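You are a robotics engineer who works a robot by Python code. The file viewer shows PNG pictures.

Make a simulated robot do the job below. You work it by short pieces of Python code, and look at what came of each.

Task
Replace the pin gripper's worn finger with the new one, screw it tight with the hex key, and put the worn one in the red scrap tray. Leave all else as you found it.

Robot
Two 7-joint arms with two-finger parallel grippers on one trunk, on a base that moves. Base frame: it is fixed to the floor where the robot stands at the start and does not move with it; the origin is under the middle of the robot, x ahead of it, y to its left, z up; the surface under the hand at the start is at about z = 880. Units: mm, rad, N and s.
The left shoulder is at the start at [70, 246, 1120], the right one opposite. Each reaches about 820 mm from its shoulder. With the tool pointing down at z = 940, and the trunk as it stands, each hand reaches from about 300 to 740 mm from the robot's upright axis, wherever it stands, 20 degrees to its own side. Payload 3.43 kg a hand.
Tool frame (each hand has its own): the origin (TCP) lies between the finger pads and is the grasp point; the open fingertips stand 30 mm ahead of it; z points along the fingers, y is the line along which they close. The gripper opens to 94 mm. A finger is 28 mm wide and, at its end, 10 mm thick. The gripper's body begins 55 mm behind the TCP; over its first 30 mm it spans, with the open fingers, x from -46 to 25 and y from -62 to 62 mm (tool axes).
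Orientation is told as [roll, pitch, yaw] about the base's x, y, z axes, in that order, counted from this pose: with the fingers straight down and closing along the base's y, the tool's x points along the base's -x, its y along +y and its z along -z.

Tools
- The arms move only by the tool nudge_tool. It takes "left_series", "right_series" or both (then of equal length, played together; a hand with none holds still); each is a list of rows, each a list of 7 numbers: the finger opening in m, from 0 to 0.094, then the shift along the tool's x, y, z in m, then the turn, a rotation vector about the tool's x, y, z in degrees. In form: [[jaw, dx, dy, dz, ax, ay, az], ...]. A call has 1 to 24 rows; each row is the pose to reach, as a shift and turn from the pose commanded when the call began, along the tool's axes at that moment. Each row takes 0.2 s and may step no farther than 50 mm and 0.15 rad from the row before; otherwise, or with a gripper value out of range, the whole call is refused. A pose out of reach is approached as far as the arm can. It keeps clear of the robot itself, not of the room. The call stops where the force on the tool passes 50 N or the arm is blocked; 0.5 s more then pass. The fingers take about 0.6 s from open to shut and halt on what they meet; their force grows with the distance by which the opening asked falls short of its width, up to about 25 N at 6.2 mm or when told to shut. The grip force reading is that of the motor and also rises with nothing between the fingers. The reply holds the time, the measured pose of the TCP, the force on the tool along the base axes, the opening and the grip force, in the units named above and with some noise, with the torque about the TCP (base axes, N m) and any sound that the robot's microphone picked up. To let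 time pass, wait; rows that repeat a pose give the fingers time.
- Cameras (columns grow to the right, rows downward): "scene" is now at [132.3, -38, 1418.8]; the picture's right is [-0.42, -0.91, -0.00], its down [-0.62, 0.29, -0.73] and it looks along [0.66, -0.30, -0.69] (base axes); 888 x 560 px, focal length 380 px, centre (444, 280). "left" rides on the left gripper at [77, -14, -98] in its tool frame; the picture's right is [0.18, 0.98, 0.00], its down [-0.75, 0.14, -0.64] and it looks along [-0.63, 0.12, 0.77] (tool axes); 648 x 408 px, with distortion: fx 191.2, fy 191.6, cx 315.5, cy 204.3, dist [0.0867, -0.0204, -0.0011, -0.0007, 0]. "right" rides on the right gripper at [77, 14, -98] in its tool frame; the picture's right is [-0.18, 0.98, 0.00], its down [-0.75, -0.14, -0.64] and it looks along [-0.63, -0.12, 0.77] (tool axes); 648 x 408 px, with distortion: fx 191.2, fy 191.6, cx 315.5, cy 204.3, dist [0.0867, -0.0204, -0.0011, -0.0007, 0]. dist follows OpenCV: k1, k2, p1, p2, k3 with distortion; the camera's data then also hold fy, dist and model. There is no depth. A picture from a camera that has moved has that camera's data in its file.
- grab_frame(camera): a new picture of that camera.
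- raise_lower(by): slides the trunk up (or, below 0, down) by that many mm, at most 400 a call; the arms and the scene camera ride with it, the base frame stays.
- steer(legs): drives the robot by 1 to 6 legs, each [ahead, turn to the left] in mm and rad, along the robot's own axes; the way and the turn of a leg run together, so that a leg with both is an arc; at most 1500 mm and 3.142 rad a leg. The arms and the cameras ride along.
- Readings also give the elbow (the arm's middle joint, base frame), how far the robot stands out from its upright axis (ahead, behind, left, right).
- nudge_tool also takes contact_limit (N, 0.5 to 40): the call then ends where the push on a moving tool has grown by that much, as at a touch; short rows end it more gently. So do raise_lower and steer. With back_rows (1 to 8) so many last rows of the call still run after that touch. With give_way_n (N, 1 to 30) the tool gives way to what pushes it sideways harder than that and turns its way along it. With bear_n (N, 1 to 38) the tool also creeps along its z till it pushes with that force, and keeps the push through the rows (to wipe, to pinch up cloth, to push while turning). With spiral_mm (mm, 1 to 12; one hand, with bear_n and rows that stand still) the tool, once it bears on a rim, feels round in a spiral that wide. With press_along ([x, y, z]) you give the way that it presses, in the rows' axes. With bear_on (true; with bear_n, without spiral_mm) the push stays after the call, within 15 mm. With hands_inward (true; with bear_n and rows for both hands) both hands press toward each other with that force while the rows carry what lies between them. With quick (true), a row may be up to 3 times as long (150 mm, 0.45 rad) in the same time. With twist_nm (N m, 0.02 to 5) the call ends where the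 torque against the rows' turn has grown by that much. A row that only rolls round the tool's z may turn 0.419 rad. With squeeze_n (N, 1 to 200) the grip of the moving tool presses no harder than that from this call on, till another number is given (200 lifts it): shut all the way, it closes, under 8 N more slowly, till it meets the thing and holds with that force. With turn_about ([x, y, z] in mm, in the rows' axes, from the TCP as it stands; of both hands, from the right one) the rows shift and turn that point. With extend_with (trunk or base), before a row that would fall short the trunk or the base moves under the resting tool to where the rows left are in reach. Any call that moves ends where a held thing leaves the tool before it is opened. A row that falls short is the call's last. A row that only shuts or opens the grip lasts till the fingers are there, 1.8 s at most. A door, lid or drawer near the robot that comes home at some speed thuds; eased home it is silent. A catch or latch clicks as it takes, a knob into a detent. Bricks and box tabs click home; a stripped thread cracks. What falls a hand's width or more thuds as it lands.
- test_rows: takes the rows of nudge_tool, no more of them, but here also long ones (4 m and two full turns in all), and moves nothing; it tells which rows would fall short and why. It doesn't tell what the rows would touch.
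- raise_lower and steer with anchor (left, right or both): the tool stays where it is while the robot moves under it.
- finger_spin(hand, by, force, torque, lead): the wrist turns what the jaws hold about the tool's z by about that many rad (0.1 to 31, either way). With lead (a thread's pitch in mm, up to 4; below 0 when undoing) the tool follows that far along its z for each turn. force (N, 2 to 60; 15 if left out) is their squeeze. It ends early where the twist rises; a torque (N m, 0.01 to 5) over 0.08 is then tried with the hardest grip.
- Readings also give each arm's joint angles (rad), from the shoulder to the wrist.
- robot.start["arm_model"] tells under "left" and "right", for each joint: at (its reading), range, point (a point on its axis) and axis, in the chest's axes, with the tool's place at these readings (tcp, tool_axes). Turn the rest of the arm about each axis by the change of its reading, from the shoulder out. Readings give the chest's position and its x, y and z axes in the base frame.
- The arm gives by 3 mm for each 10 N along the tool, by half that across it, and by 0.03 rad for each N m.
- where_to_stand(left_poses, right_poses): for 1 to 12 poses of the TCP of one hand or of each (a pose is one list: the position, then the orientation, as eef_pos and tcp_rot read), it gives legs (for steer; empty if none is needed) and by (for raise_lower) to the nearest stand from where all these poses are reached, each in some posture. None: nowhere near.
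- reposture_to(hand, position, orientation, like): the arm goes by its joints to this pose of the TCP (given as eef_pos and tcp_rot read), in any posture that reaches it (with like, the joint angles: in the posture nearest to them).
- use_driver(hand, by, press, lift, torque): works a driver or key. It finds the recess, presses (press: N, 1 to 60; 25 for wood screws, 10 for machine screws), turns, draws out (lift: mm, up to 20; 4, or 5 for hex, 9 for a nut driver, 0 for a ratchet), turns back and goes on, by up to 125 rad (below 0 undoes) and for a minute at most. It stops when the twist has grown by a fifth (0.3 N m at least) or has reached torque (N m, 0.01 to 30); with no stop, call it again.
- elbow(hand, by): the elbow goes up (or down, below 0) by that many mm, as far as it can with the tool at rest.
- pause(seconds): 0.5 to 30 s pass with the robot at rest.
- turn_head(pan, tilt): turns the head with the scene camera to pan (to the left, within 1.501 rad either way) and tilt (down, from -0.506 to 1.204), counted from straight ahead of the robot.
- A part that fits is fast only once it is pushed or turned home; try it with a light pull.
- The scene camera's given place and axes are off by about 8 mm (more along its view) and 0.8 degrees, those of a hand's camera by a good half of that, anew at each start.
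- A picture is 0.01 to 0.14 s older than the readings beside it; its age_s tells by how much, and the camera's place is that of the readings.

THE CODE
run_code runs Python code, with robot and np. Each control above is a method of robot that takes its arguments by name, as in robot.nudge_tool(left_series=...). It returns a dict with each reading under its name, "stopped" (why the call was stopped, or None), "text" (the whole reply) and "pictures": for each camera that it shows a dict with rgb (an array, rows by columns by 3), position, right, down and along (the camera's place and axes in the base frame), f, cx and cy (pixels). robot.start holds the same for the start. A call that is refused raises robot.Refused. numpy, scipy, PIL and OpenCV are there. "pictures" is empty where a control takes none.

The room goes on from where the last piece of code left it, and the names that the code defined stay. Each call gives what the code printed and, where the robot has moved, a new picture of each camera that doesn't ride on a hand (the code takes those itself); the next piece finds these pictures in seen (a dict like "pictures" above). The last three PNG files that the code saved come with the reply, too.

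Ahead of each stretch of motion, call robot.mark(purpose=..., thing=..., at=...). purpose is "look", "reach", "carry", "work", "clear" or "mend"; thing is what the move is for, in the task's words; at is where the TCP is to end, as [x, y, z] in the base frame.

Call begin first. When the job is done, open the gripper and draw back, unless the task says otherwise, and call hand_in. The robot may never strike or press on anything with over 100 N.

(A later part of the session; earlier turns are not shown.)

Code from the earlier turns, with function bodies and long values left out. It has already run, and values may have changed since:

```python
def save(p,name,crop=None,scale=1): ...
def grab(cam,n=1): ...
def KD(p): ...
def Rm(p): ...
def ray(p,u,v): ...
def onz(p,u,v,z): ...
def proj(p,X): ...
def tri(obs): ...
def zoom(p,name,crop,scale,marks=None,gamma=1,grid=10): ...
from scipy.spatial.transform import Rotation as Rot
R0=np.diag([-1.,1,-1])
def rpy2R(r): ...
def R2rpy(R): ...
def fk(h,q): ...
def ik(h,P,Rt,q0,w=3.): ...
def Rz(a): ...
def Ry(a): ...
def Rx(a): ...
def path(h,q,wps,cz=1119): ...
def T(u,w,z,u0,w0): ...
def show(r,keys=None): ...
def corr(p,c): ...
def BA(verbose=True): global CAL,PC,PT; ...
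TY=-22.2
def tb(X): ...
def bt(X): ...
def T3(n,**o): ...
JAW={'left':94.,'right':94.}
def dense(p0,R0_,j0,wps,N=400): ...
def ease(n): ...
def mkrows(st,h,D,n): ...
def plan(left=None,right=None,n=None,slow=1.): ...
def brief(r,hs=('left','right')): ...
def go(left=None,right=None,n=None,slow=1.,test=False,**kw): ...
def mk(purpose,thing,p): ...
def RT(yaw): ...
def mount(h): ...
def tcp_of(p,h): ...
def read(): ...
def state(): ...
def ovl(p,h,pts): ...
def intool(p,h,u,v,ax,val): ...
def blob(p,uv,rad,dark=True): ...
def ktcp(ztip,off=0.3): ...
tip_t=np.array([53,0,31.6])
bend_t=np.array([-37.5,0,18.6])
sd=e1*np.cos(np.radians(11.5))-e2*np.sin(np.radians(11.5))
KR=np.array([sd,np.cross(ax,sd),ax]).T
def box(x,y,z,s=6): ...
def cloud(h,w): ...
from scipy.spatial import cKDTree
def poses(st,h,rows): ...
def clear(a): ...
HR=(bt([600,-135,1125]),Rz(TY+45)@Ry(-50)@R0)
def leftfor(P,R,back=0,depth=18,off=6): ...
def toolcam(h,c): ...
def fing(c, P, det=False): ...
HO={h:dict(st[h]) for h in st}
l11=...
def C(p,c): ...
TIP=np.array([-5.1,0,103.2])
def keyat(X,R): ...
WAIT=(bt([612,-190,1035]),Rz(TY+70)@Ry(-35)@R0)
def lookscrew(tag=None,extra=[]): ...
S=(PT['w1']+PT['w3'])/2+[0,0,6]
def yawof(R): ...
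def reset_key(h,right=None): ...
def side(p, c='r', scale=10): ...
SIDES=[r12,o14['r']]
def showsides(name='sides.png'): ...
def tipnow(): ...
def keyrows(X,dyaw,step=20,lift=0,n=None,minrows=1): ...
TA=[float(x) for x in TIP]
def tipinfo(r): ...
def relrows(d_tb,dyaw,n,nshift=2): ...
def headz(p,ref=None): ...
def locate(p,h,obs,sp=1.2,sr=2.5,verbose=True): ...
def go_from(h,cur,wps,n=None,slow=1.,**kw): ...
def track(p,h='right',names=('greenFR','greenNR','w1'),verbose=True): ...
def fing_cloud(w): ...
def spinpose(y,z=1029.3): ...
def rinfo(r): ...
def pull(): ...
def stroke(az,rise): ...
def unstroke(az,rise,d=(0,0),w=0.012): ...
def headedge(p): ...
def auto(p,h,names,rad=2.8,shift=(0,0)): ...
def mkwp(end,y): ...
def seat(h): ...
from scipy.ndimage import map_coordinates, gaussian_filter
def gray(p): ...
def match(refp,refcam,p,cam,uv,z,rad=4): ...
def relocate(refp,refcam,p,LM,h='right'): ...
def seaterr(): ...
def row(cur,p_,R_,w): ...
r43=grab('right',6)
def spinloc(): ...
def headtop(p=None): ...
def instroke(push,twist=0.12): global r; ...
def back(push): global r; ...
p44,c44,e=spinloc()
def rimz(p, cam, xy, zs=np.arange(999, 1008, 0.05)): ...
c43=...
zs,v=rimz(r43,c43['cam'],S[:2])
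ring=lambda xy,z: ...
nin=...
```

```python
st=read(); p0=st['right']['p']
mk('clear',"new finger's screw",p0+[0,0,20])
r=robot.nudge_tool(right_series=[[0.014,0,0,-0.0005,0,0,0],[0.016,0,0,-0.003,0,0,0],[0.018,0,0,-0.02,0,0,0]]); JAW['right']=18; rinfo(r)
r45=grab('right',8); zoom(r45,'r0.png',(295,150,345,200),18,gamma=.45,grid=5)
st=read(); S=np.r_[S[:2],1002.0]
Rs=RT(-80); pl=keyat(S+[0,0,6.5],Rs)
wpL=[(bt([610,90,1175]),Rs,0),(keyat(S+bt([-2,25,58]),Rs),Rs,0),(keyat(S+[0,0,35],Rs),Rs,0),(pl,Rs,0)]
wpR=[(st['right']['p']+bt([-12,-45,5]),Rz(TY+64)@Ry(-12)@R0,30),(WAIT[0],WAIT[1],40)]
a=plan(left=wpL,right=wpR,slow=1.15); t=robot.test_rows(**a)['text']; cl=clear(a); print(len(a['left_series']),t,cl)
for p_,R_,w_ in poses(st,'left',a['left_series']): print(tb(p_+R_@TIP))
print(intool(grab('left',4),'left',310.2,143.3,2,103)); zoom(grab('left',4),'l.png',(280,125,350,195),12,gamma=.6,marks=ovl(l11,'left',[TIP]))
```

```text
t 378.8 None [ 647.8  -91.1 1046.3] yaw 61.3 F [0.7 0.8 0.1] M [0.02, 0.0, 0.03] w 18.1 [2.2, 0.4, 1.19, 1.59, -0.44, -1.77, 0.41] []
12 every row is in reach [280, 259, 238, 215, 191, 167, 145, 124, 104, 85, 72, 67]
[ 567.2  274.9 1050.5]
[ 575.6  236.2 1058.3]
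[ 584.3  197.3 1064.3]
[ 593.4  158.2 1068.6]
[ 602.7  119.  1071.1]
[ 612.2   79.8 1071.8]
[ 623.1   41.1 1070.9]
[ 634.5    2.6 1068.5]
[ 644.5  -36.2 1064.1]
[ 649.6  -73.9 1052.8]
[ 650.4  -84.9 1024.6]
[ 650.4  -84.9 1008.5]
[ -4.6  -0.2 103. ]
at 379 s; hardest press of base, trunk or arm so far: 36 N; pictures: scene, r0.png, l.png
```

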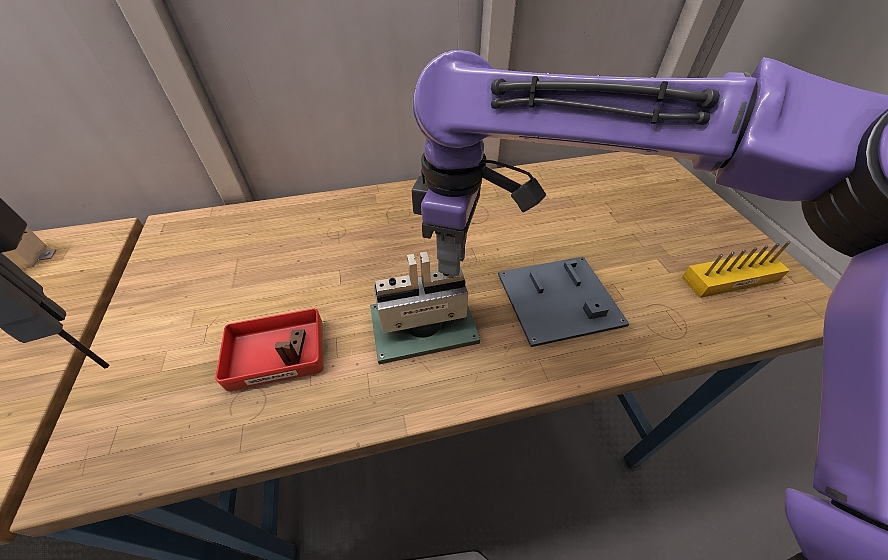

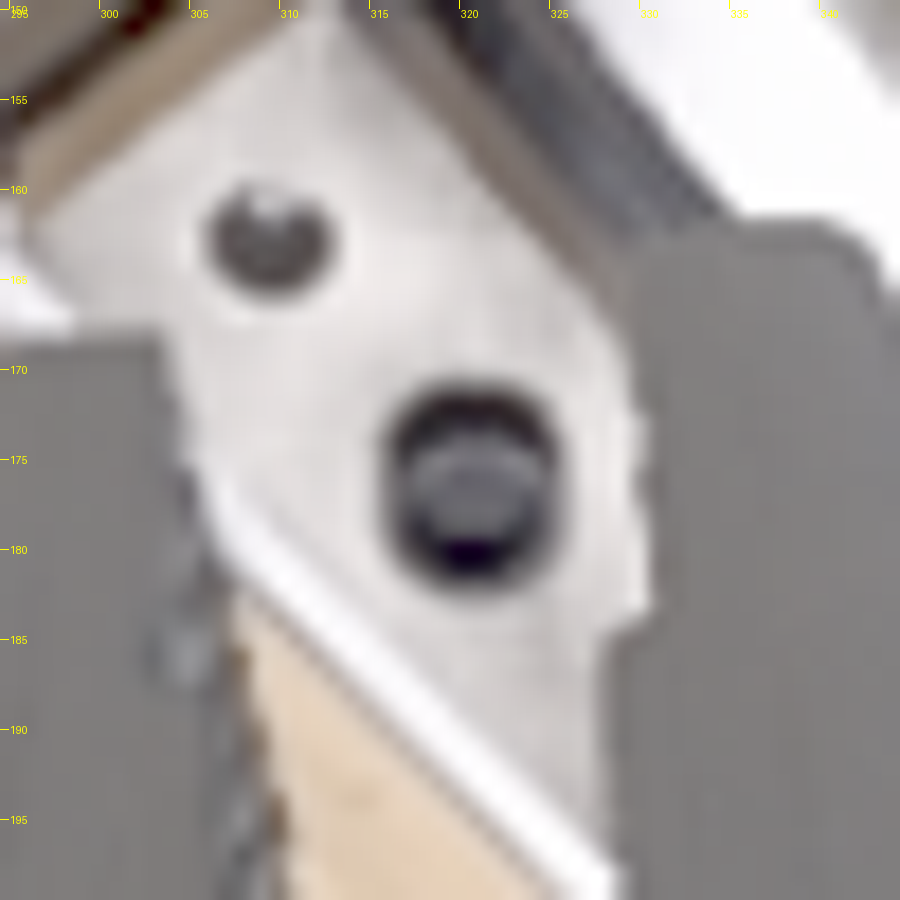

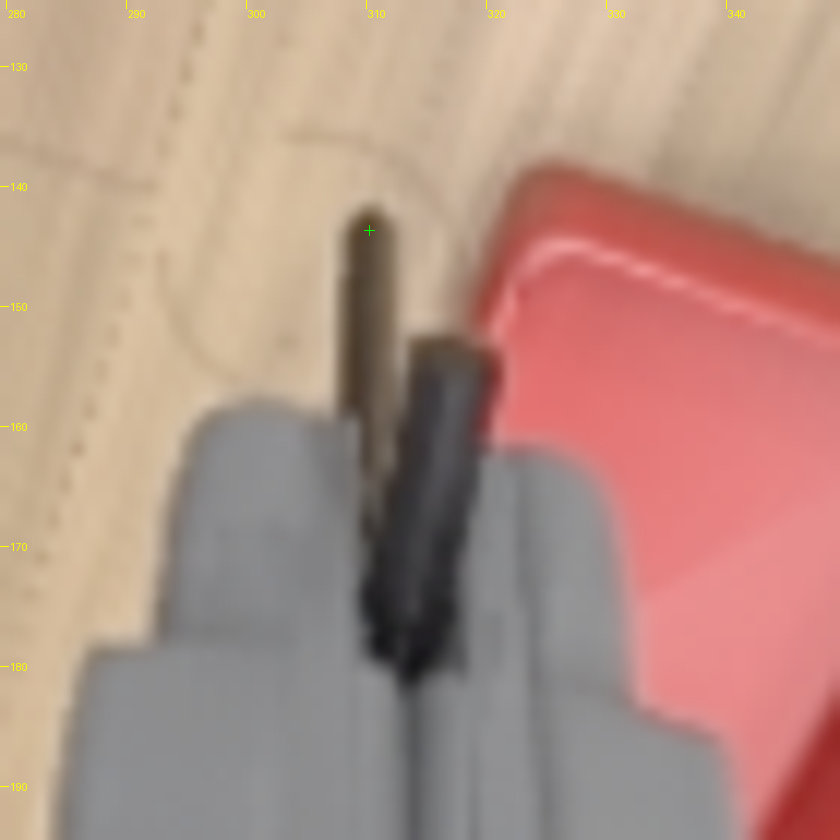

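```python
mk('carry','hex key',pl); r=go(left=wpL,right=wpR,slow=1.25); print(r['left_elbow'])
l46=grab('left',6); q=C(l46,'l'); ns=['w1','w3','greenNR','greenFR']; m=proj(q,[PT[n] for n in ns]+[S]); print(m)
zoom(l46,'l.png',(265,95,355,185),11,gamma=.6,marks=m,grid=5)
SIDES.append(grab('right',6)); showsides()
```

```text
t 382.2 stopped: None
  left tb [ 649.   -82.  1113.8] rot [ -0.1  -0.1 -80. ] F [-0.3, -0.4, -0.2] M [0.0, -0.02, -0.01] w 4.4 g 25.4 q [2.09, 0.08, 1.49, 1.19, -0.34, -2.13, 0.59]
  right tb [ 612.2 -187.9 1035.1] rot [ -0.1 -35.2  70.2] F [-0.3, -0.4, 0.3] M [0.03, -0.03, 0.01] w 39.7 g 0.1 q [2.03, 1.15, 1.34, 2.03, -0.66, -1.31, -0.17]
  > left joints allow a turn about the tool's z of: [4.189, -3.142]
  > right joints allow a turn about the tool's z of: [4.538, -2.967]
  > hardest press of base, trunk or arm so far: 36 N
  > stops so far: 1
[562.3, 11.4, 1238.8]
[[306.1 150.7]
 [315.2 124.8]
 [276.3 122.6]
 [330.6 143.1]
 [310.4 140.2]]
at 382 s; hardest press of base, trunk or arm so far: 36 N; pictures: scene, l.png, sides.png
```

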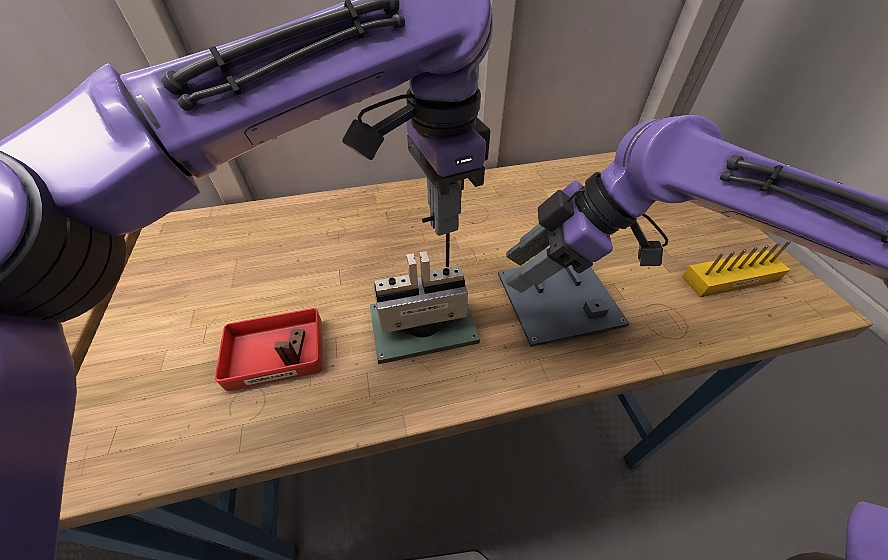

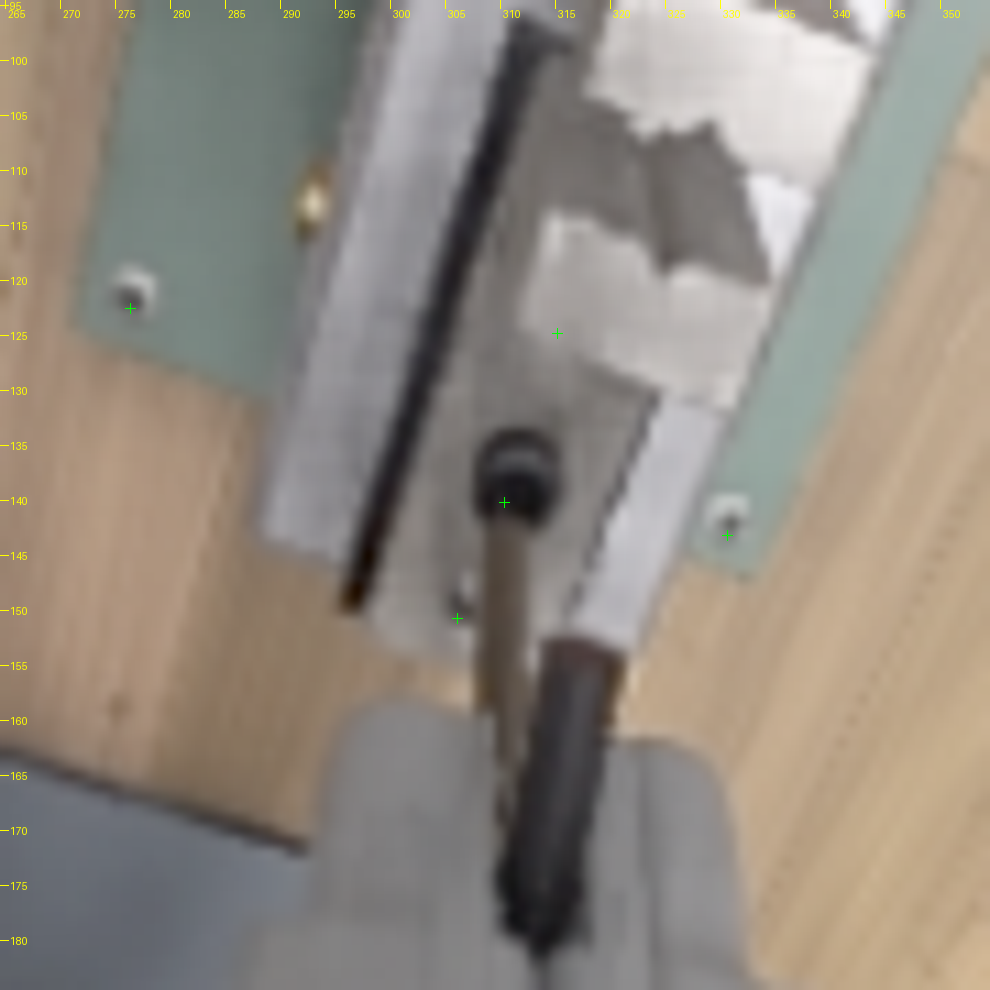

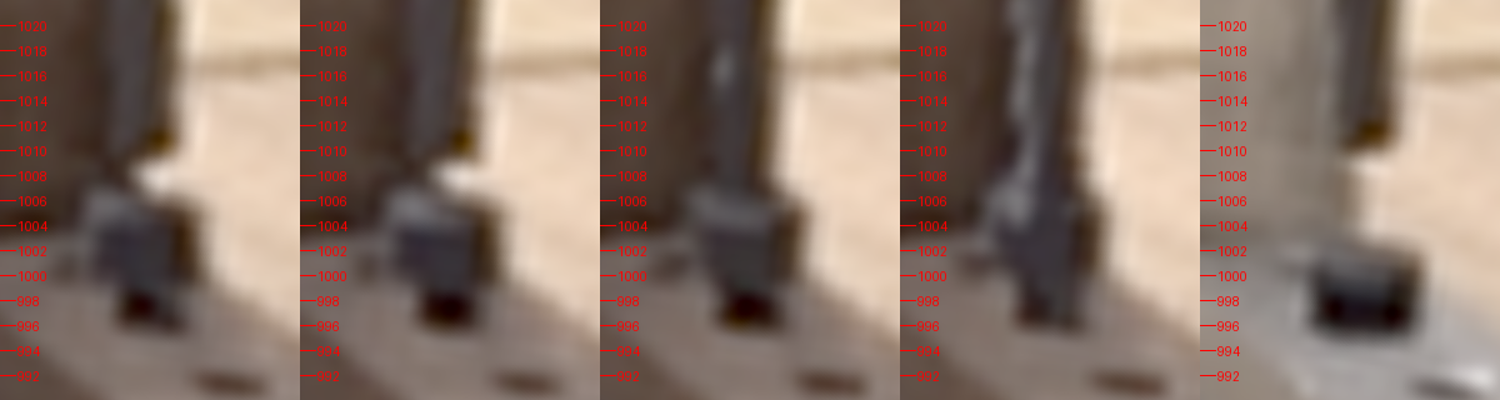

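```python
hd=intool(l46,'left',311.4,138.7,2,111.2); d=hd-TIP; print(hd,d)
mk('work',"new finger's screw",keyat(S+[0,0,5],Rs))
r=robot.nudge_tool(left_series=[[0.,float(d[0]/1000),float(d[1]/1000),0.003,0,0,0]]); tipinfo(r)
r=robot.use_driver(hand='left',by=3,press=10,lift=5,torque=0.6); tipinfo(r)
l47=grab('left',6); zoom(l47,'l.png',(265,95,355,185),11,gamma=.6,grid=5,marks=ovl(l47,'left',[TIP]))
SIDES.append(grab('right',6)); showsides()
```

```text
[ -2.6   0.7 111.2] [2.5 0.7 8. ]
t 382.8 stop None | tip-S [0.26, 2.57, 4.42] z 1006.42 rot [  0.   -0.2 -80. ] F [ 0.5 -0.8  0.1] M [0.02, 0.01, 0.01] w 4.4 q [2.08, 0.09, 1.48, 1.21, -0.35, -2.12, 0.58]
  > hardest press of base, trunk or arm so far: 36 N
  > stops so far: 1
t 397.8 stop the grip bears no more twist | tip-S [1.07, 0.62, -5.13] z 996.87 rot [   0.3    2.4 -175.4] F [-1.3  1.   0.2] M [0.08, 0.1, 0.02] w 4.5 q [1.86, 0.07, 1.77, 1.23, -0.52, -2.36, -0.86]
  > hardest press of base, trunk or arm so far: 36 N
  > stops so far: 1
  > turned: 1.292
  > stopped: the grip bears no more twist
at 398 s; hardest press of base, trunk or arm so far: 36 N; pictures: scene, l.png, sides.png
```

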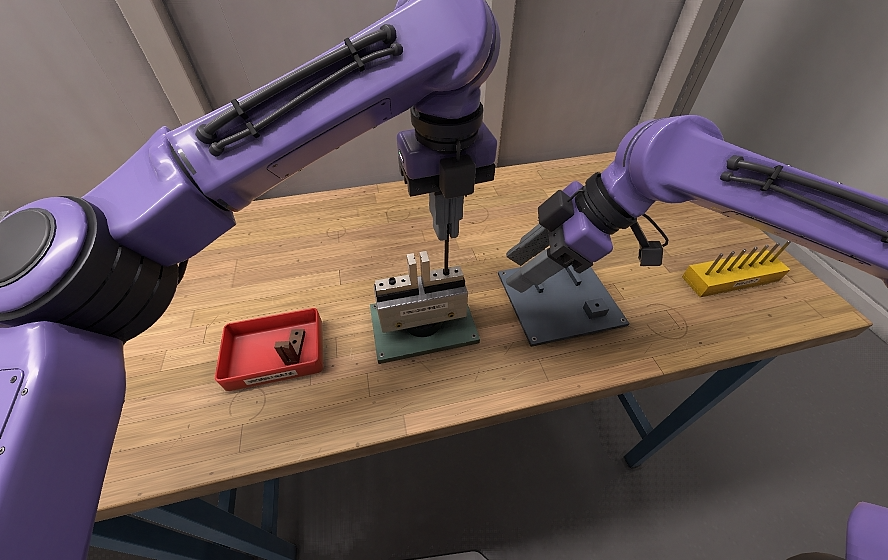

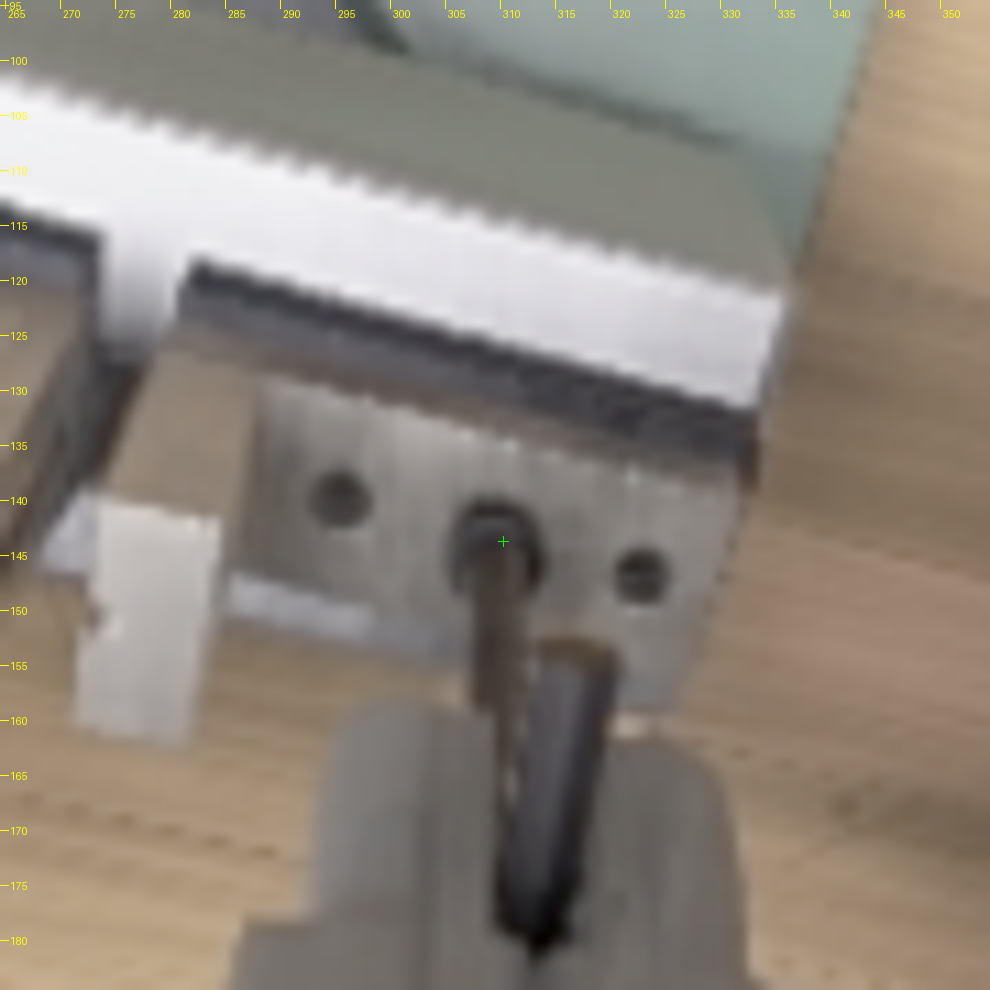

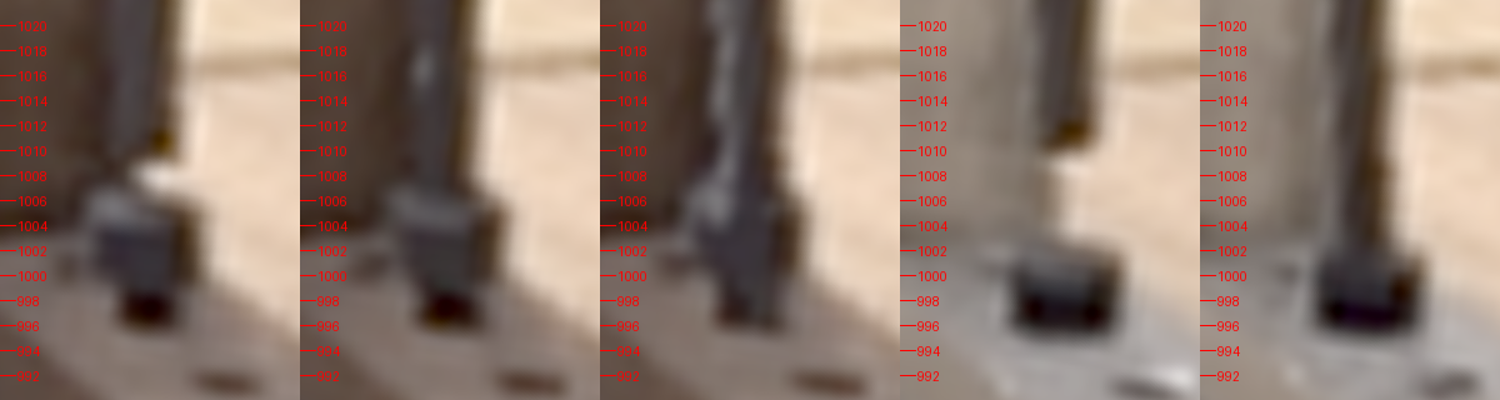

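```python
mk('work',"new finger's screw",read()['left']['p'])
def tq(r):
    R=rpy2R(r['left_tcp_rot']); F=np.array(r['left_force']); M=np.array(r['left_torque']); Mt=M-np.cross(R@TIP/1000,F)
    print('t',r['time_s'],r['stopped'],'yaw %.1f'%yawof(R),'Mz %.2f'%Mt[2],'Mxy at tip',np.round(Mt[:2],2).tolist(),'F',tb(F),'w',r['left_grip_width'],'g',r['left_grip_force'],[l for l in r['text'].split('\n') if 'lean' in l or 'sound' in l or 'crack' in l]); return Mt[2]
r=robot.nudge_tool(left_series=[[0.,0,0,0.002,0,0,2],[0.,0,0,0.002,0,0,4]],turn_about=TA); m=tq(r)
for k in range(6):
    r=robot.nudge_tool(left_series=[[0.,0,0,0,0,0,1.5],[0.,0,0,0,0,0,3]],turn_about=TA); m=tq(r)
    if r['stopped'] or r['left_grip_width']>6.5 or abs(m)>1.2: break
l48=grab('left',6); zoom(l48,'l.png',(265,105,355,195),11,gamma=.6,grid=5,marks=ovl(l48,'left',[TIP]))
```

```text
t 398.5 None yaw -178.9 Mz 0.19 Mxy at tip [0.02, 0.1] F [ 0.1 -0.1  5.6] w 4.5 g 24.8 []
t 399.2 None yaw 178.1 Mz 0.23 Mxy at tip [0.05, 0.16] F [0.9 0.  4.5] w 4.5 g 25.0 []
t 400.0 None yaw 175.4 Mz 0.19 Mxy at tip [0.08, 0.08] F [-0.6 -1.4  5. ] w 4.5 g 24.7 []
t 400.7 None yaw 172.2 Mz 0.24 Mxy at tip [0.05, 0.11] F [ 0.4 -0.1  5.3] w 4.5 g 25.2 []
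t 401.5 None yaw 169.0 Mz 0.25 Mxy at tip [0.05, 0.19] F [1.1 0.3 5.7] w 4.5 g 25.3 []
t 402.3 None yaw 166.2 Mz 0.24 Mxy at tip [0.18, 0.09] F [ 0.7 -1.4  4. ] w 4.5 g 24.8 []
t 403.0 None yaw 163.3 Mz 0.28 Mxy at tip [0.02, 0.19] F [1.  0.3 4.5] w 4.5 g 24.6 []
at 403 s; hardest press of base, trunk or arm so far: 36 N; pictures: scene, l.png
```

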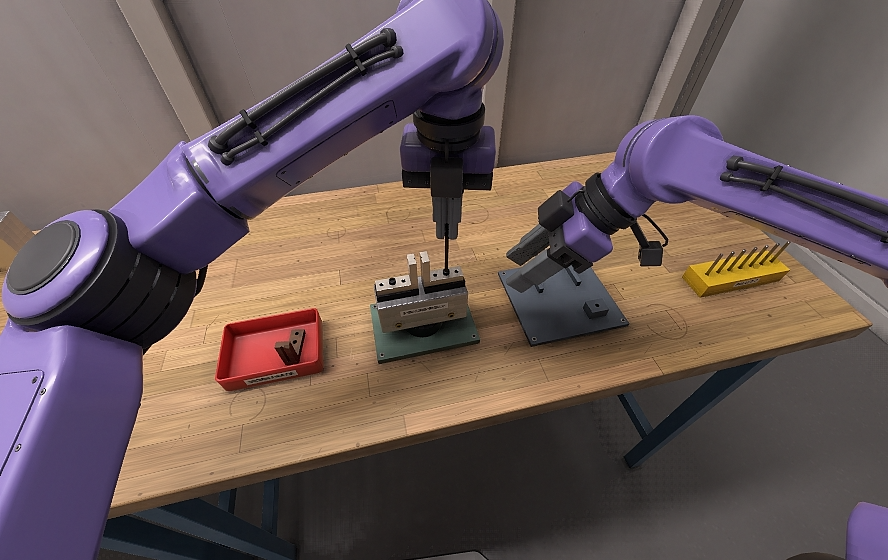

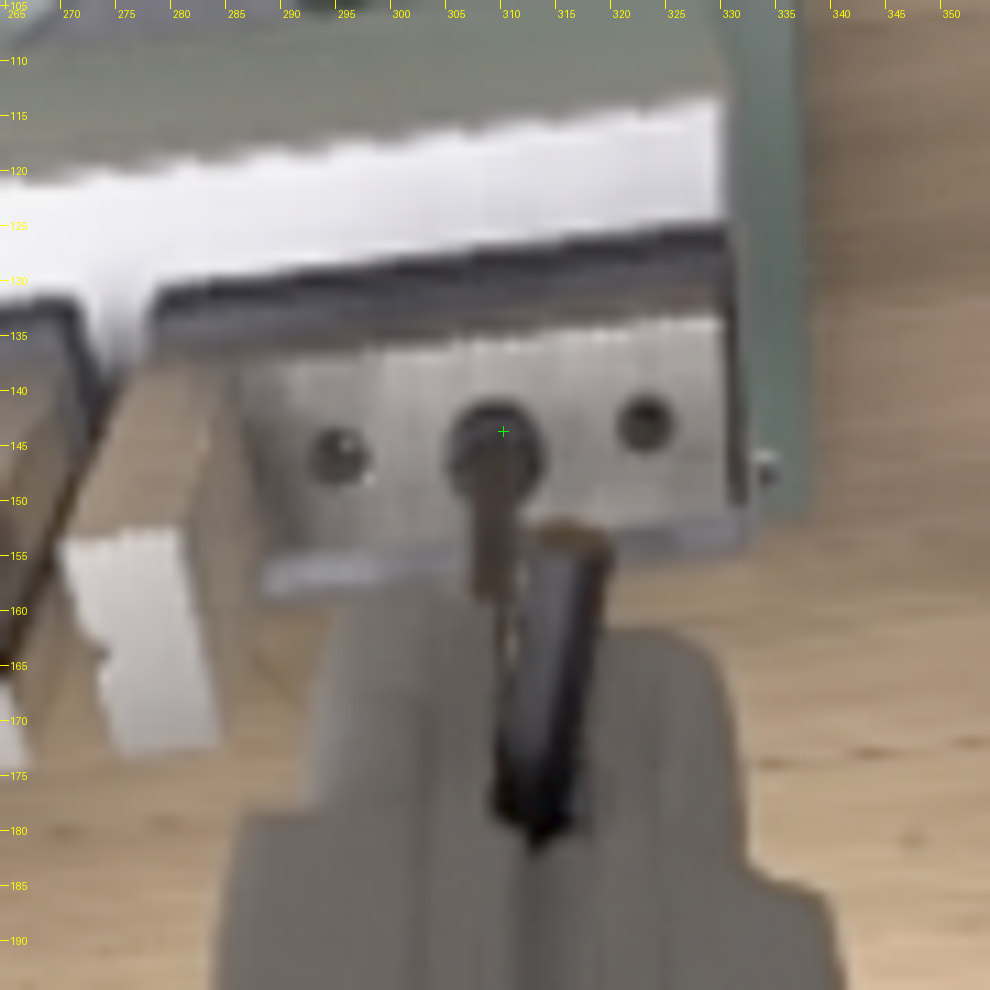

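```python
st=read(); t,R=tipnow(); y0=yawof(R); print(np.degrees(R2rpy(Rz(-TY)@R)))
pr,Rr=st['right']['p'],st['right']['R']; tr=cKDTree(cloud('right',40)@Rr.T+pr)
print([round(tr.query(cloud('left',5)@RT(y).T+keyat(t,RT(y)))[0].min()) for y in range(160,40,-20)])
rows=[[0.,0,0,0,*map(float,np.degrees(Rot.from_matrix(R.T@RT(y0-6)).as_rotvec())*s)] for s in (.34,.67,1)]
r=robot.nudge_tool(left_series=rows,turn_about=TA); m=tq(r); ms=[m]
for k in range(7):
    r=robot.nudge_tool(left_series=[[0.,0,0,0,0,0,a] for a in (2.5,5,7.5)],turn_about=TA); m=tq(r); ms.append(m)
    if r['stopped'] or r['left_grip_width']>5.5 or abs(m)>0.55 or (len(ms)>3 and m<max(ms)-0.1): break
print(r['left_joint angles'],r['left_elbow'])
l49=grab('left',6); zoom(l49,'l.png',(265,105,355,195),11,gamma=.6,grid=5,marks=ovl(l49,'left',[TIP]))
```

```text
[ -0.4   2.4 163.4]
[64, 58, 60, 53, 45, 41]
t 403.9 None yaw 157.2 Mz 0.28 Mxy at tip [-0.15, -0.02] F [0.2 0.8 4.2] w 4.5 g 25.6 []
t 404.9 None yaw 150.0 Mz 0.31 Mxy at tip [-0.04, -0.05] F [ 1.1 -1.6  5.8] w 4.6 g 25.0 []
t 405.8 None yaw 142.3 Mz 0.31 Mxy at tip [-0.1, -0.1] F [-1.1 -0.9  5.2] w 4.6 g 25.6 []
t 407.0 None yaw 134.9 Mz 0.31 Mxy at tip [-0.24, 0.03] F [-0.3  0.2  4.8] w 4.6 g 25.4 []
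t 408.0 None yaw 127.3 Mz 0.35 Mxy at tip [-0.09, -0.07] F [-0.6 -1.3  5.5] w 4.6 g 24.7 []
t 409.0 None yaw 119.7 Mz 0.36 Mxy at tip [-0.3, -0.02] F [-1.9  1.4  4.4] w 4.7 g 25.2 []
t 410.1 None yaw 112.3 Mz 0.46 Mxy at tip [-0.32, -0.06] F [-2.8  2.   4.9] w 4.7 g 24.7 []
t 411.2 None yaw 105.1 Mz 0.47 Mxy at tip [-0.22, 0.03] F [-1.6  0.3  4.9] w 4.8 g 25.3 []
[1.826, 0.031, 1.812, 1.164, -0.496, -2.428, -2.213] [579.9, -13.2, 1178.0]
at 411 s; hardest press of base, trunk or arm so far: 36 N; pictures: scene, l.png
```

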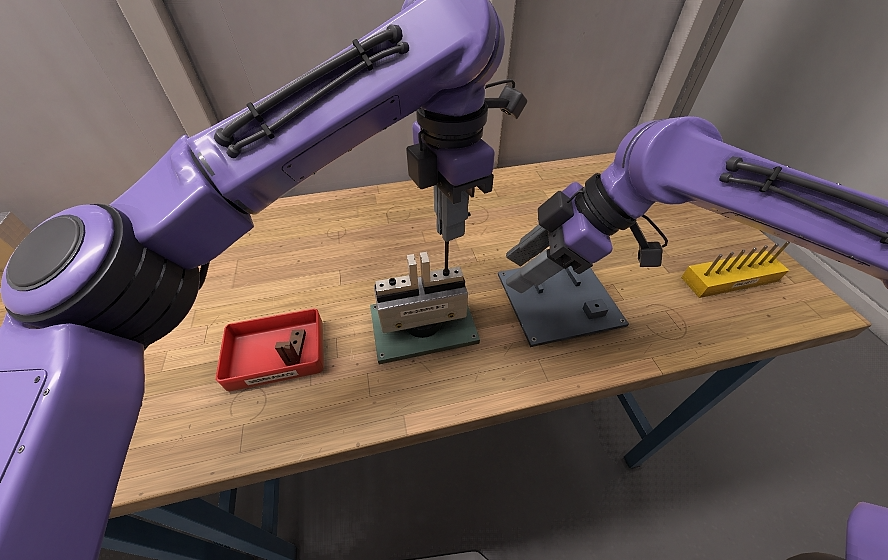

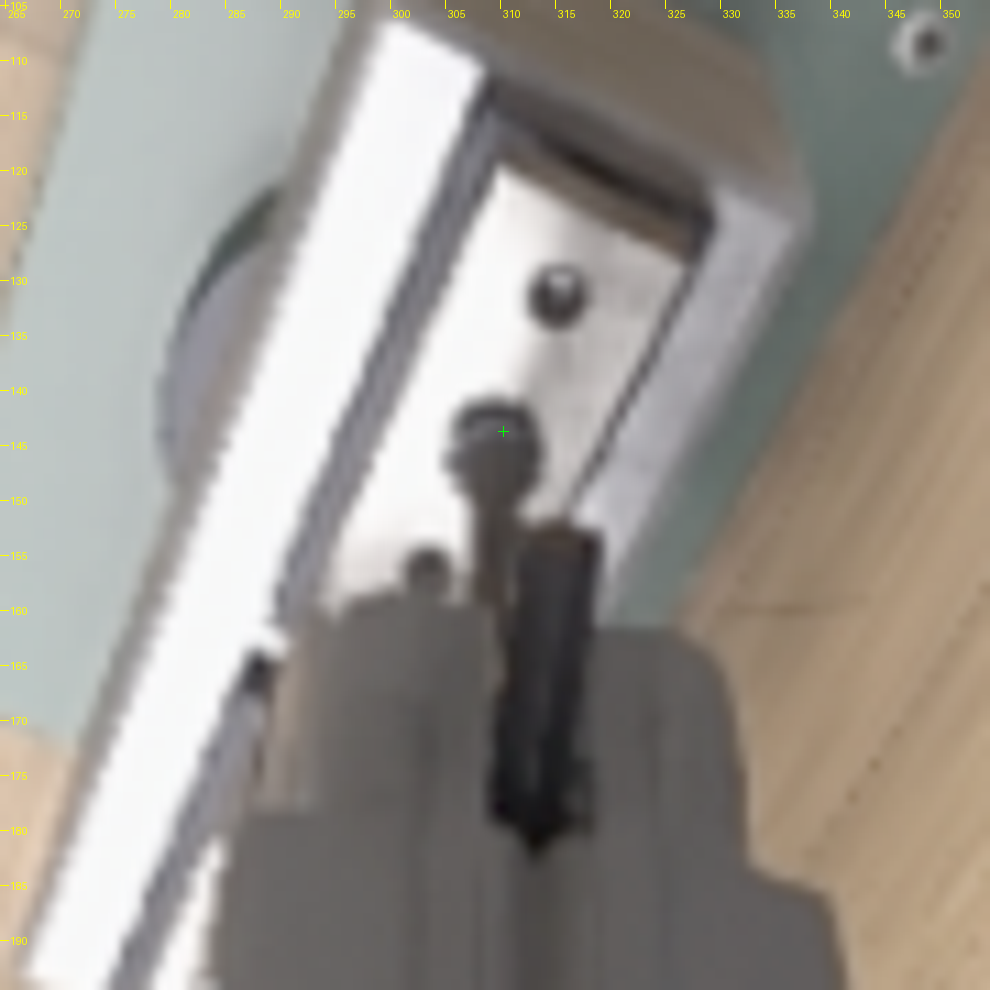

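```python
for k in range(6):
    R=rpy2R(r['left_tcp_rot']); d=R.T@np.r_[np.clip(np.array(r['left_force'][:2])*0.2,-.5,.5),0]/1000
    r=robot.nudge_tool(left_series=[[0.,float(d[0]),float(d[1]),0,0,0,a] for a in (2.3,4.6,7)],turn_about=TA); m=tq(r); ms.append(m)
    if r['stopped'] or r['left_grip_width']>6 or abs(m)>0.75 or m<max(ms)-0.12 or r['left_joint angles'][6]<-2.85: break
print(r['left_joint angles'],r['left_elbow'])
l50=grab('left',6); zoom(l50,'l.png',(265,105,355,195),11,gamma=.6,grid=5,marks=ovl(l50,'left',[TIP]))
```

```text
t 412.2 None yaw 98.1 Mz 0.49 Mxy at tip [-0.14, -0.1] F [-2.6 -1.6  4.6] w 5.0 g 24.9 []
t 413.3 None yaw 91.0 Mz 0.44 Mxy at tip [-0.06, 0.19] F [0.1 0.4 5. ] w 5.3 g 25.1 []
t 414.3 None yaw 84.3 Mz 0.52 Mxy at tip [-0.12, 0.21] F [0.2 1.1 5. ] w 5.4 g 24.8 []
t 415.4 None yaw 77.0 Mz 0.52 Mxy at tip [-0.01, 0.22] F [0.9 0.4 5.6] w 5.4 g 25.3 []
t 416.2 None yaw 70.4 Mz 0.56 Mxy at tip [0.25, 0.48] F [ 3.6 -1.1  8.5] w 6.3 g 25.3 []
[1.733, 0.01, 1.951, 1.189, -0.478, -2.618, -2.644] [583.5, -18.5, 1155.6]
at 416 s; hardest press of base, trunk or arm so far: 36 N; pictures: scene, l.png
```

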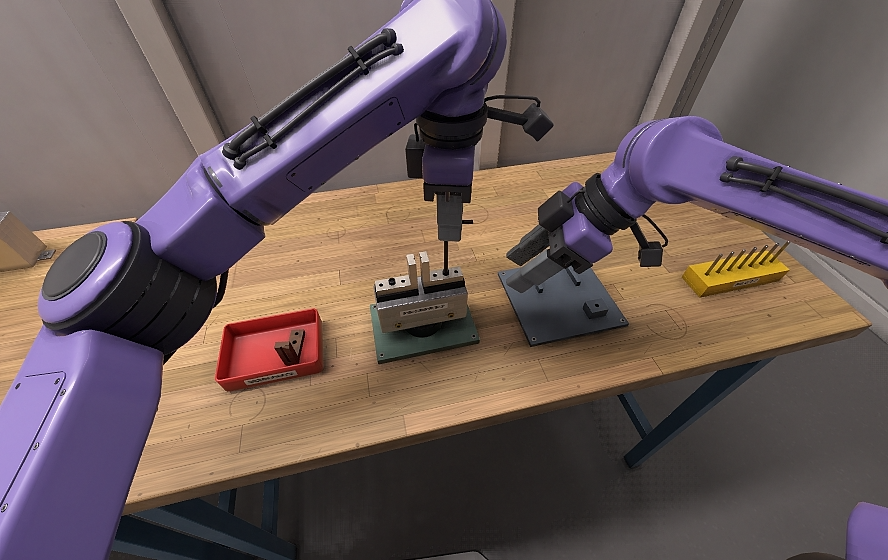

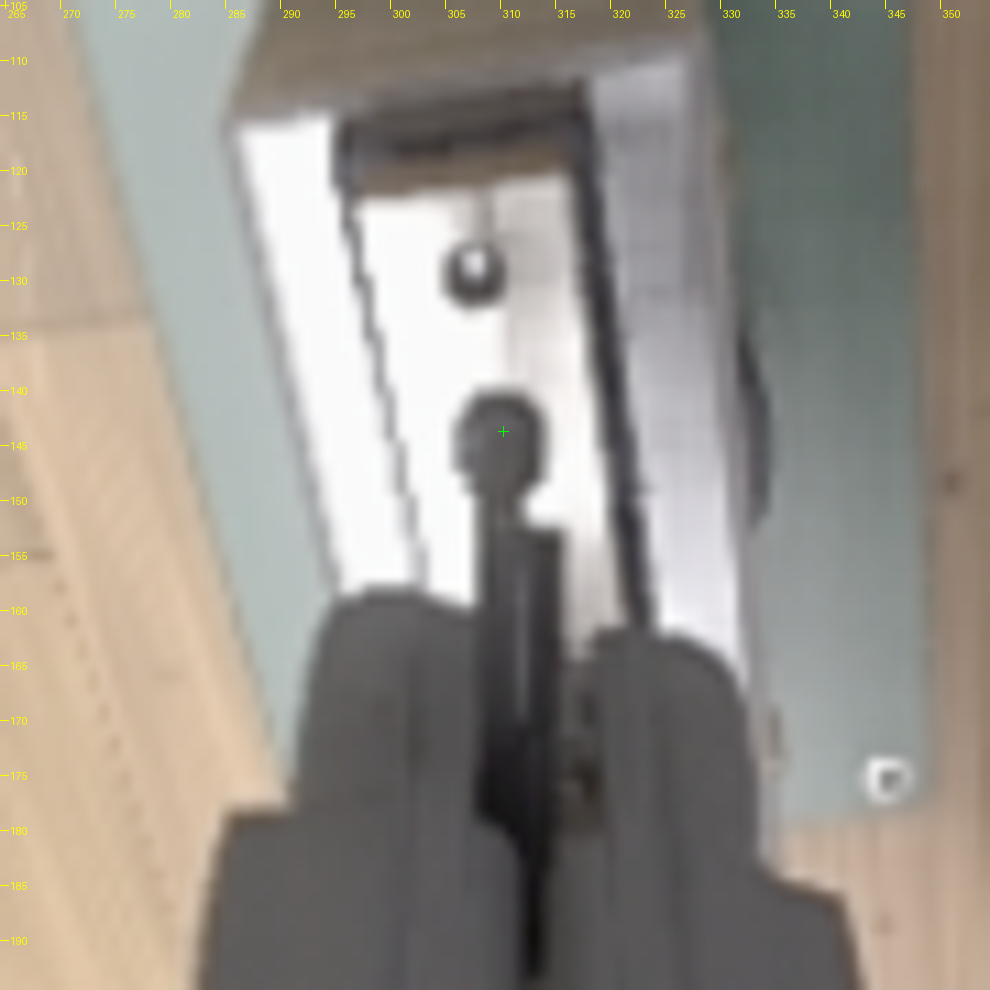

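```python
r=robot.nudge_tool(left_series=[[0.,0,0,-0.001,0,0,-4],[0.,0,0,-0.0018,0,0,-8.5]],turn_about=TA); m=tq(r)
if abs(m)>0.12:
    r=robot.nudge_tool(left_series=[[0.,0,0,0,0,0,float(-np.sign(m)*2.5)]],turn_about=TA); m=tq(r)
mk('clear','hex key',read()['left']['p']+[0,0,14])
r=robot.nudge_tool(left_series=[[0.,0,0,-z/1000,0,0,0] for z in (2,5,9,14)],contact_limit=12); m=tq(r)
l51=grab('left',6); zoom(l51,'l.png',(265,105,355,195),11,gamma=.6,grid=5,marks=ovl(l51,'left',[TIP]))
r51=grab('right',6); s51=grab('scene',6); t,R=tipnow(); print(tb(t))
P,R=tcp_of(l51,'left'); W=[P+R@x for x in (TIP,np.array([-5.5,0,11]),np.array([28.2,0,10.4]))]
zoom(r51,'r.png',(290,170,380,290),8,gamma=.6,marks=proj(C(r51,'r'),W)); zoom(s51,'s.png',(400,190,490,305),8,gamma=.6,marks=proj(C(s51,'s'),W))
```

```text
t 417.1 None yaw 77.9 Mz 0.16 Mxy at tip [-0.01, -0.03] F [-0.9  0.5  1.1] w 4.8 g 24.4 []
t 417.6 None yaw 79.8 Mz -0.03 Mxy at tip [-0.01, -0.07] F [-0.7  2.1 -0.2] w 4.7 g 25.5 []
t 419.0 None yaw 79.9 Mz -0.01 Mxy at tip [-0.01, 0.04] F [ 0.4 -0.2 -0.5] w 4.5 g 25.2 []
[ 650.1  -85.5 1010.2]
at 419 s; hardest press of base, trunk or arm so far: 36 N; pictures: scene, l.png, r.png, s.png
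```

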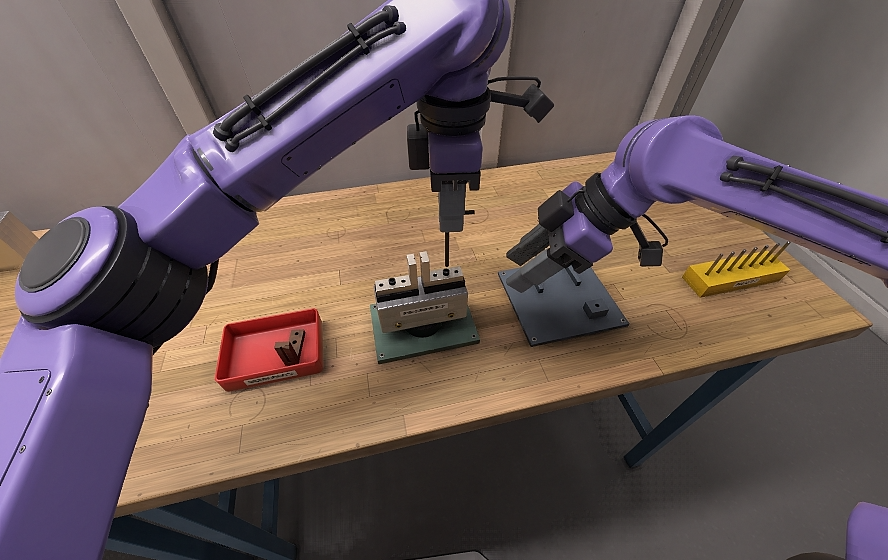

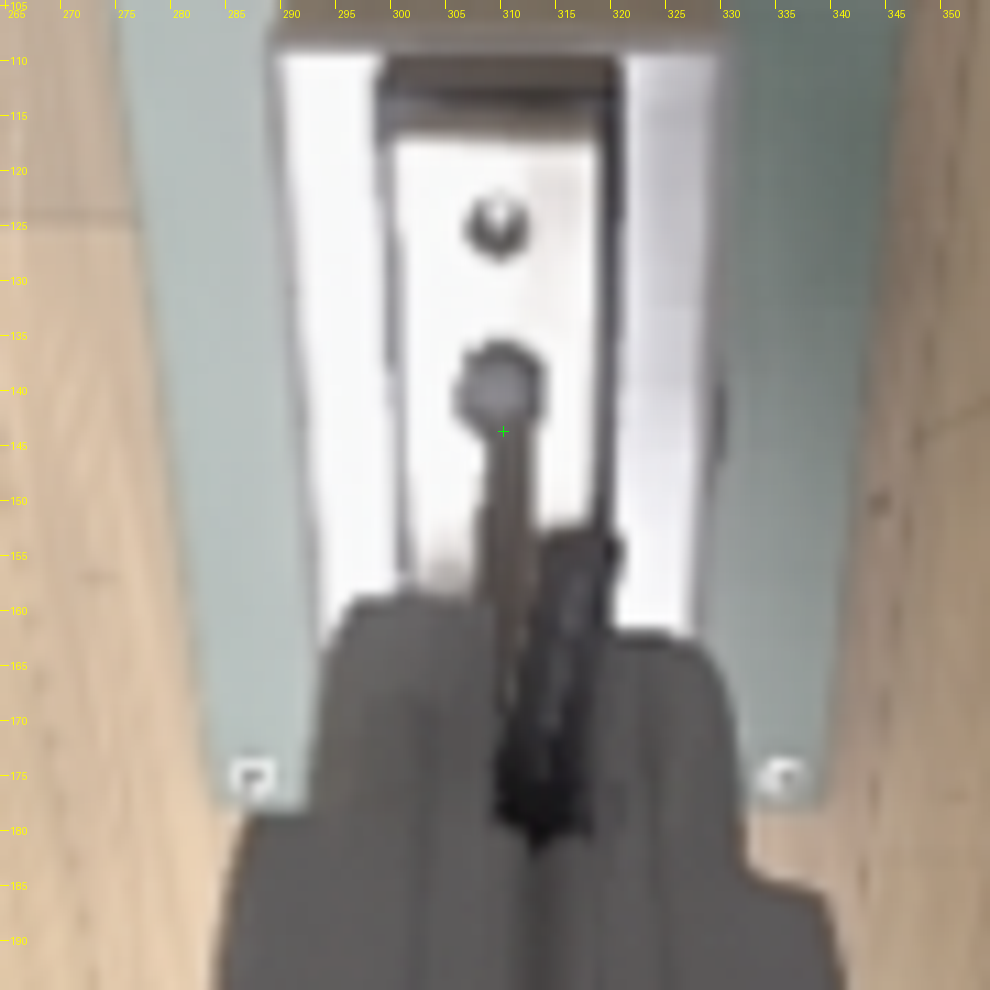

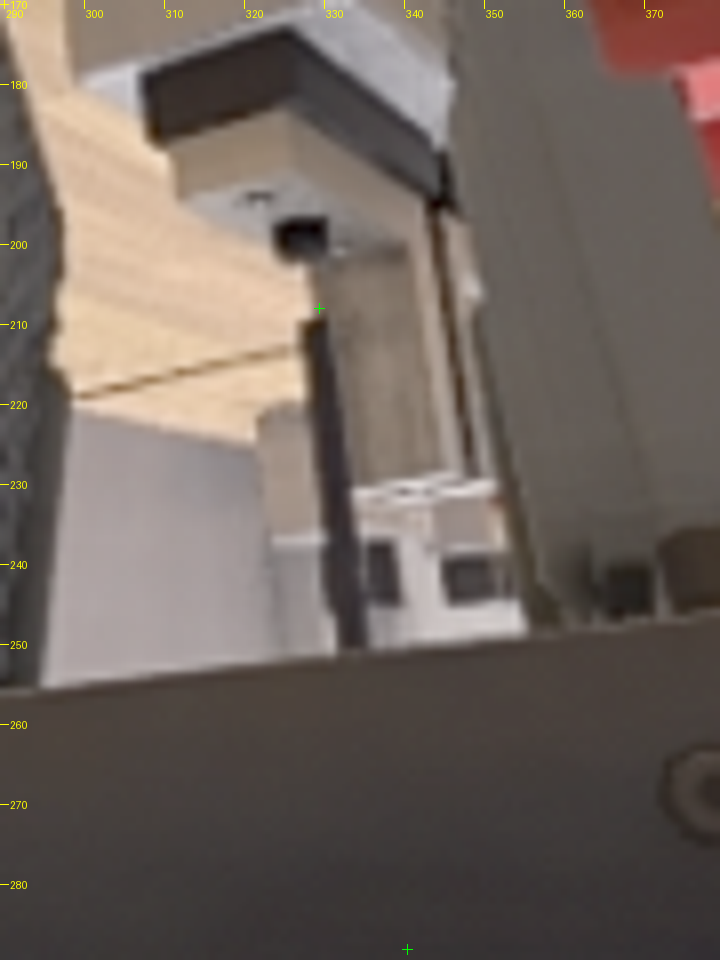

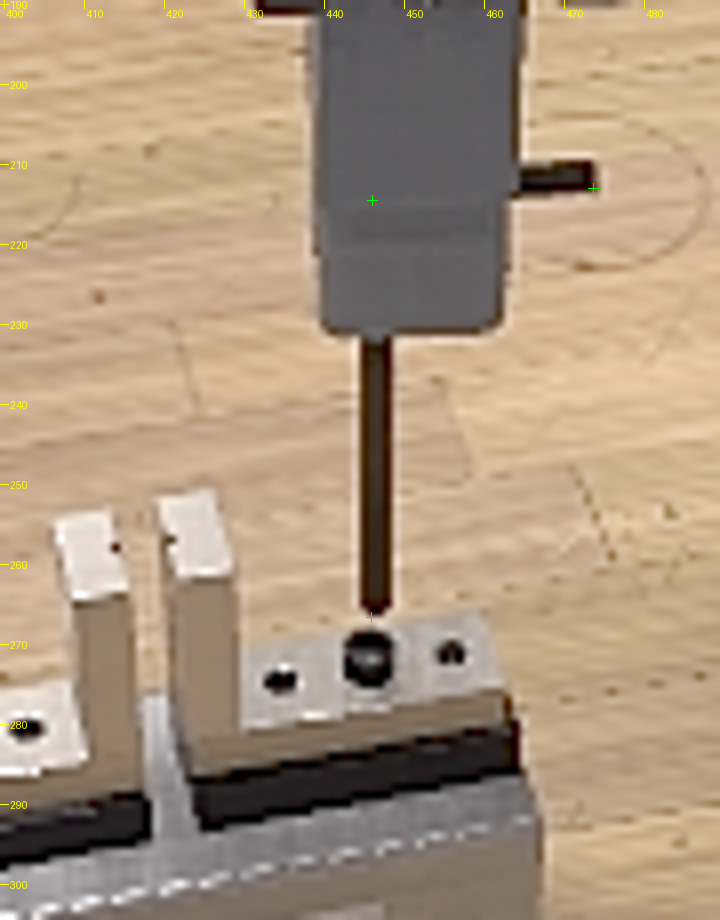

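```python
print(JAW)
st=state()
print(st)
print('KR',KR, 'sd',sd,'tip_t',tip_t,'bend_t',bend_t)
print('HO',HO)
print('TIP',TIP,'TA',TA)
print(PT)
```

```text
{'left': 0, 'right': 40}
left tb [648.55, -90.78, 1113.4] rot [-0.35, -0.21, 79.89]
right tb [613.02, -189.2, 1033.99] rot [-0.05, -35.06, 70.09]
{'left': {'p': array([ 566.2, -329.1, 1113.4]), 'R': array([[-0.5, -0.8,  0. ],
       [-0.8,  0.5, -0. ],
       [-0. , -0. , -1. ]])}, 'right': {'p': array([ 496.1, -406.8, 1034. ]), 'R': array([[-0.5, -0.7,  0.4],
       [-0.6,  0.7,  0.4],
       [-0.6, -0. , -0.8]])}}
KR [[ 0.  -0.1  1. ]
 [ 1.   0.2  0. ]
 [-0.2  1.   0.1]] sd [ 0.   1.  -0.2] tip_t [53.   0.  31.6] bend_t [-37.5   0.   18.6]
HO {'left': {'p': array([ 542.4, -327.9, 1153.1]), 'R': array([[-0.5,  0.7, -0.5],
       [ 0.8,  0.5, -0.2],
       [ 0.1, -0.5, -0.9]])}, 'right': {'p': array([ 504.1, -351.6, 1126.2]), 'R': array([[-0.6, -0.4,  0.7],
       [-0.3,  0.9,  0.3],
       [-0.8,  0. , -0.6]])}}
TIP [ -5.1   0.  103.2] TA [-5.1, 0.0, 103.2]
{'plateNL': array([ 456.8, -412.8,  889.1]), 'plateNR': array([ 398. , -555.1,  889.1]), 'plateFL': array([ 589.6, -467. ,  890.7]), 'plateFR': array([ 531.4, -610.4,  889.1]), 'block': array([ 437.2, -530.9,  906.2]), 'nf1': array([ 468.6, -448. ,  897.8]), 'nf2': array([ 464.7, -463. ,  898.1]), 'nf3': array([ 460.8, -477.9,  898.1]), 'screwW': array([ 570.2, -324.3, 1001.5]), 'screwG': array([ 599.2, -253.1, 1002. ]), 'w1': array([ 564.2, -338.7,  996.8]), 'w3': array([ 576.1, -309.9,  996.9]), 'greenNR': array([ 514.4, -337.9,  893.6]), 'greenNL': array([ 568.9, -204.6,  894.3]), 'greenFR': array([ 600.9, -373.4,  894.7]), 'greenFL': array([ 654.8, -240.4,  895.2]), 'm1': array([ 497.6, -468.8,  898.7]), 'm2': array([ 490. , -482.3,  898.4]), 'm3': array([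 482.2, -496.1,  898. ]), 'kdot': array([ 504.9, -515.3,  899.7]), 'w2': array([ 570.1, -324.3,  996.9]), 'g1': array([ 605.1, -238.4,  997. ])}
at 419 s; hardest press of base, trunk or arm so far: 36 N; pictures: none, as the robot has not moved
```

```python
ps=grab('scene',3); pl=grab('left',3); pr=grab('right',3)
save(ps,'s.png',scale=1.5); save(pl,'l.png',scale=2); save(pr,'r.png',scale=2)
np.set_printoptions(precision=3,suppress=True)
print(KR, HR, HO)
```

```text
[[ 0.028 -0.139  0.99 ]
 [ 0.98   0.199  0.   ]
 [-0.197  0.97   0.142]] (array([ 504.514, -351.697, 1125.   ]), array([[-0.593, -0.388,  0.706],
       [-0.249,  0.922,  0.297],
       [-0.766,  0.   , -0.643]])) {'left': {'p': array([ 542.437, -327.871, 1153.055]), 'R': array([[-0.543,  0.688, -0.482],
       [ 0.833,  0.514, -0.204],
       [ 0.107, -0.512, -0.852]])}, 'right': {'p': array([ 504.117, -351.576, 1126.192]), 'R': array([[-0.589, -0.395,  0.705],
       [-0.252,  0.919,  0.304],
       [-0.768,  0.001, -0.641]])}}
at 419 s; hardest press of base, trunk or arm so far: 36 N; pictures: s.png, l.png, r.png
```

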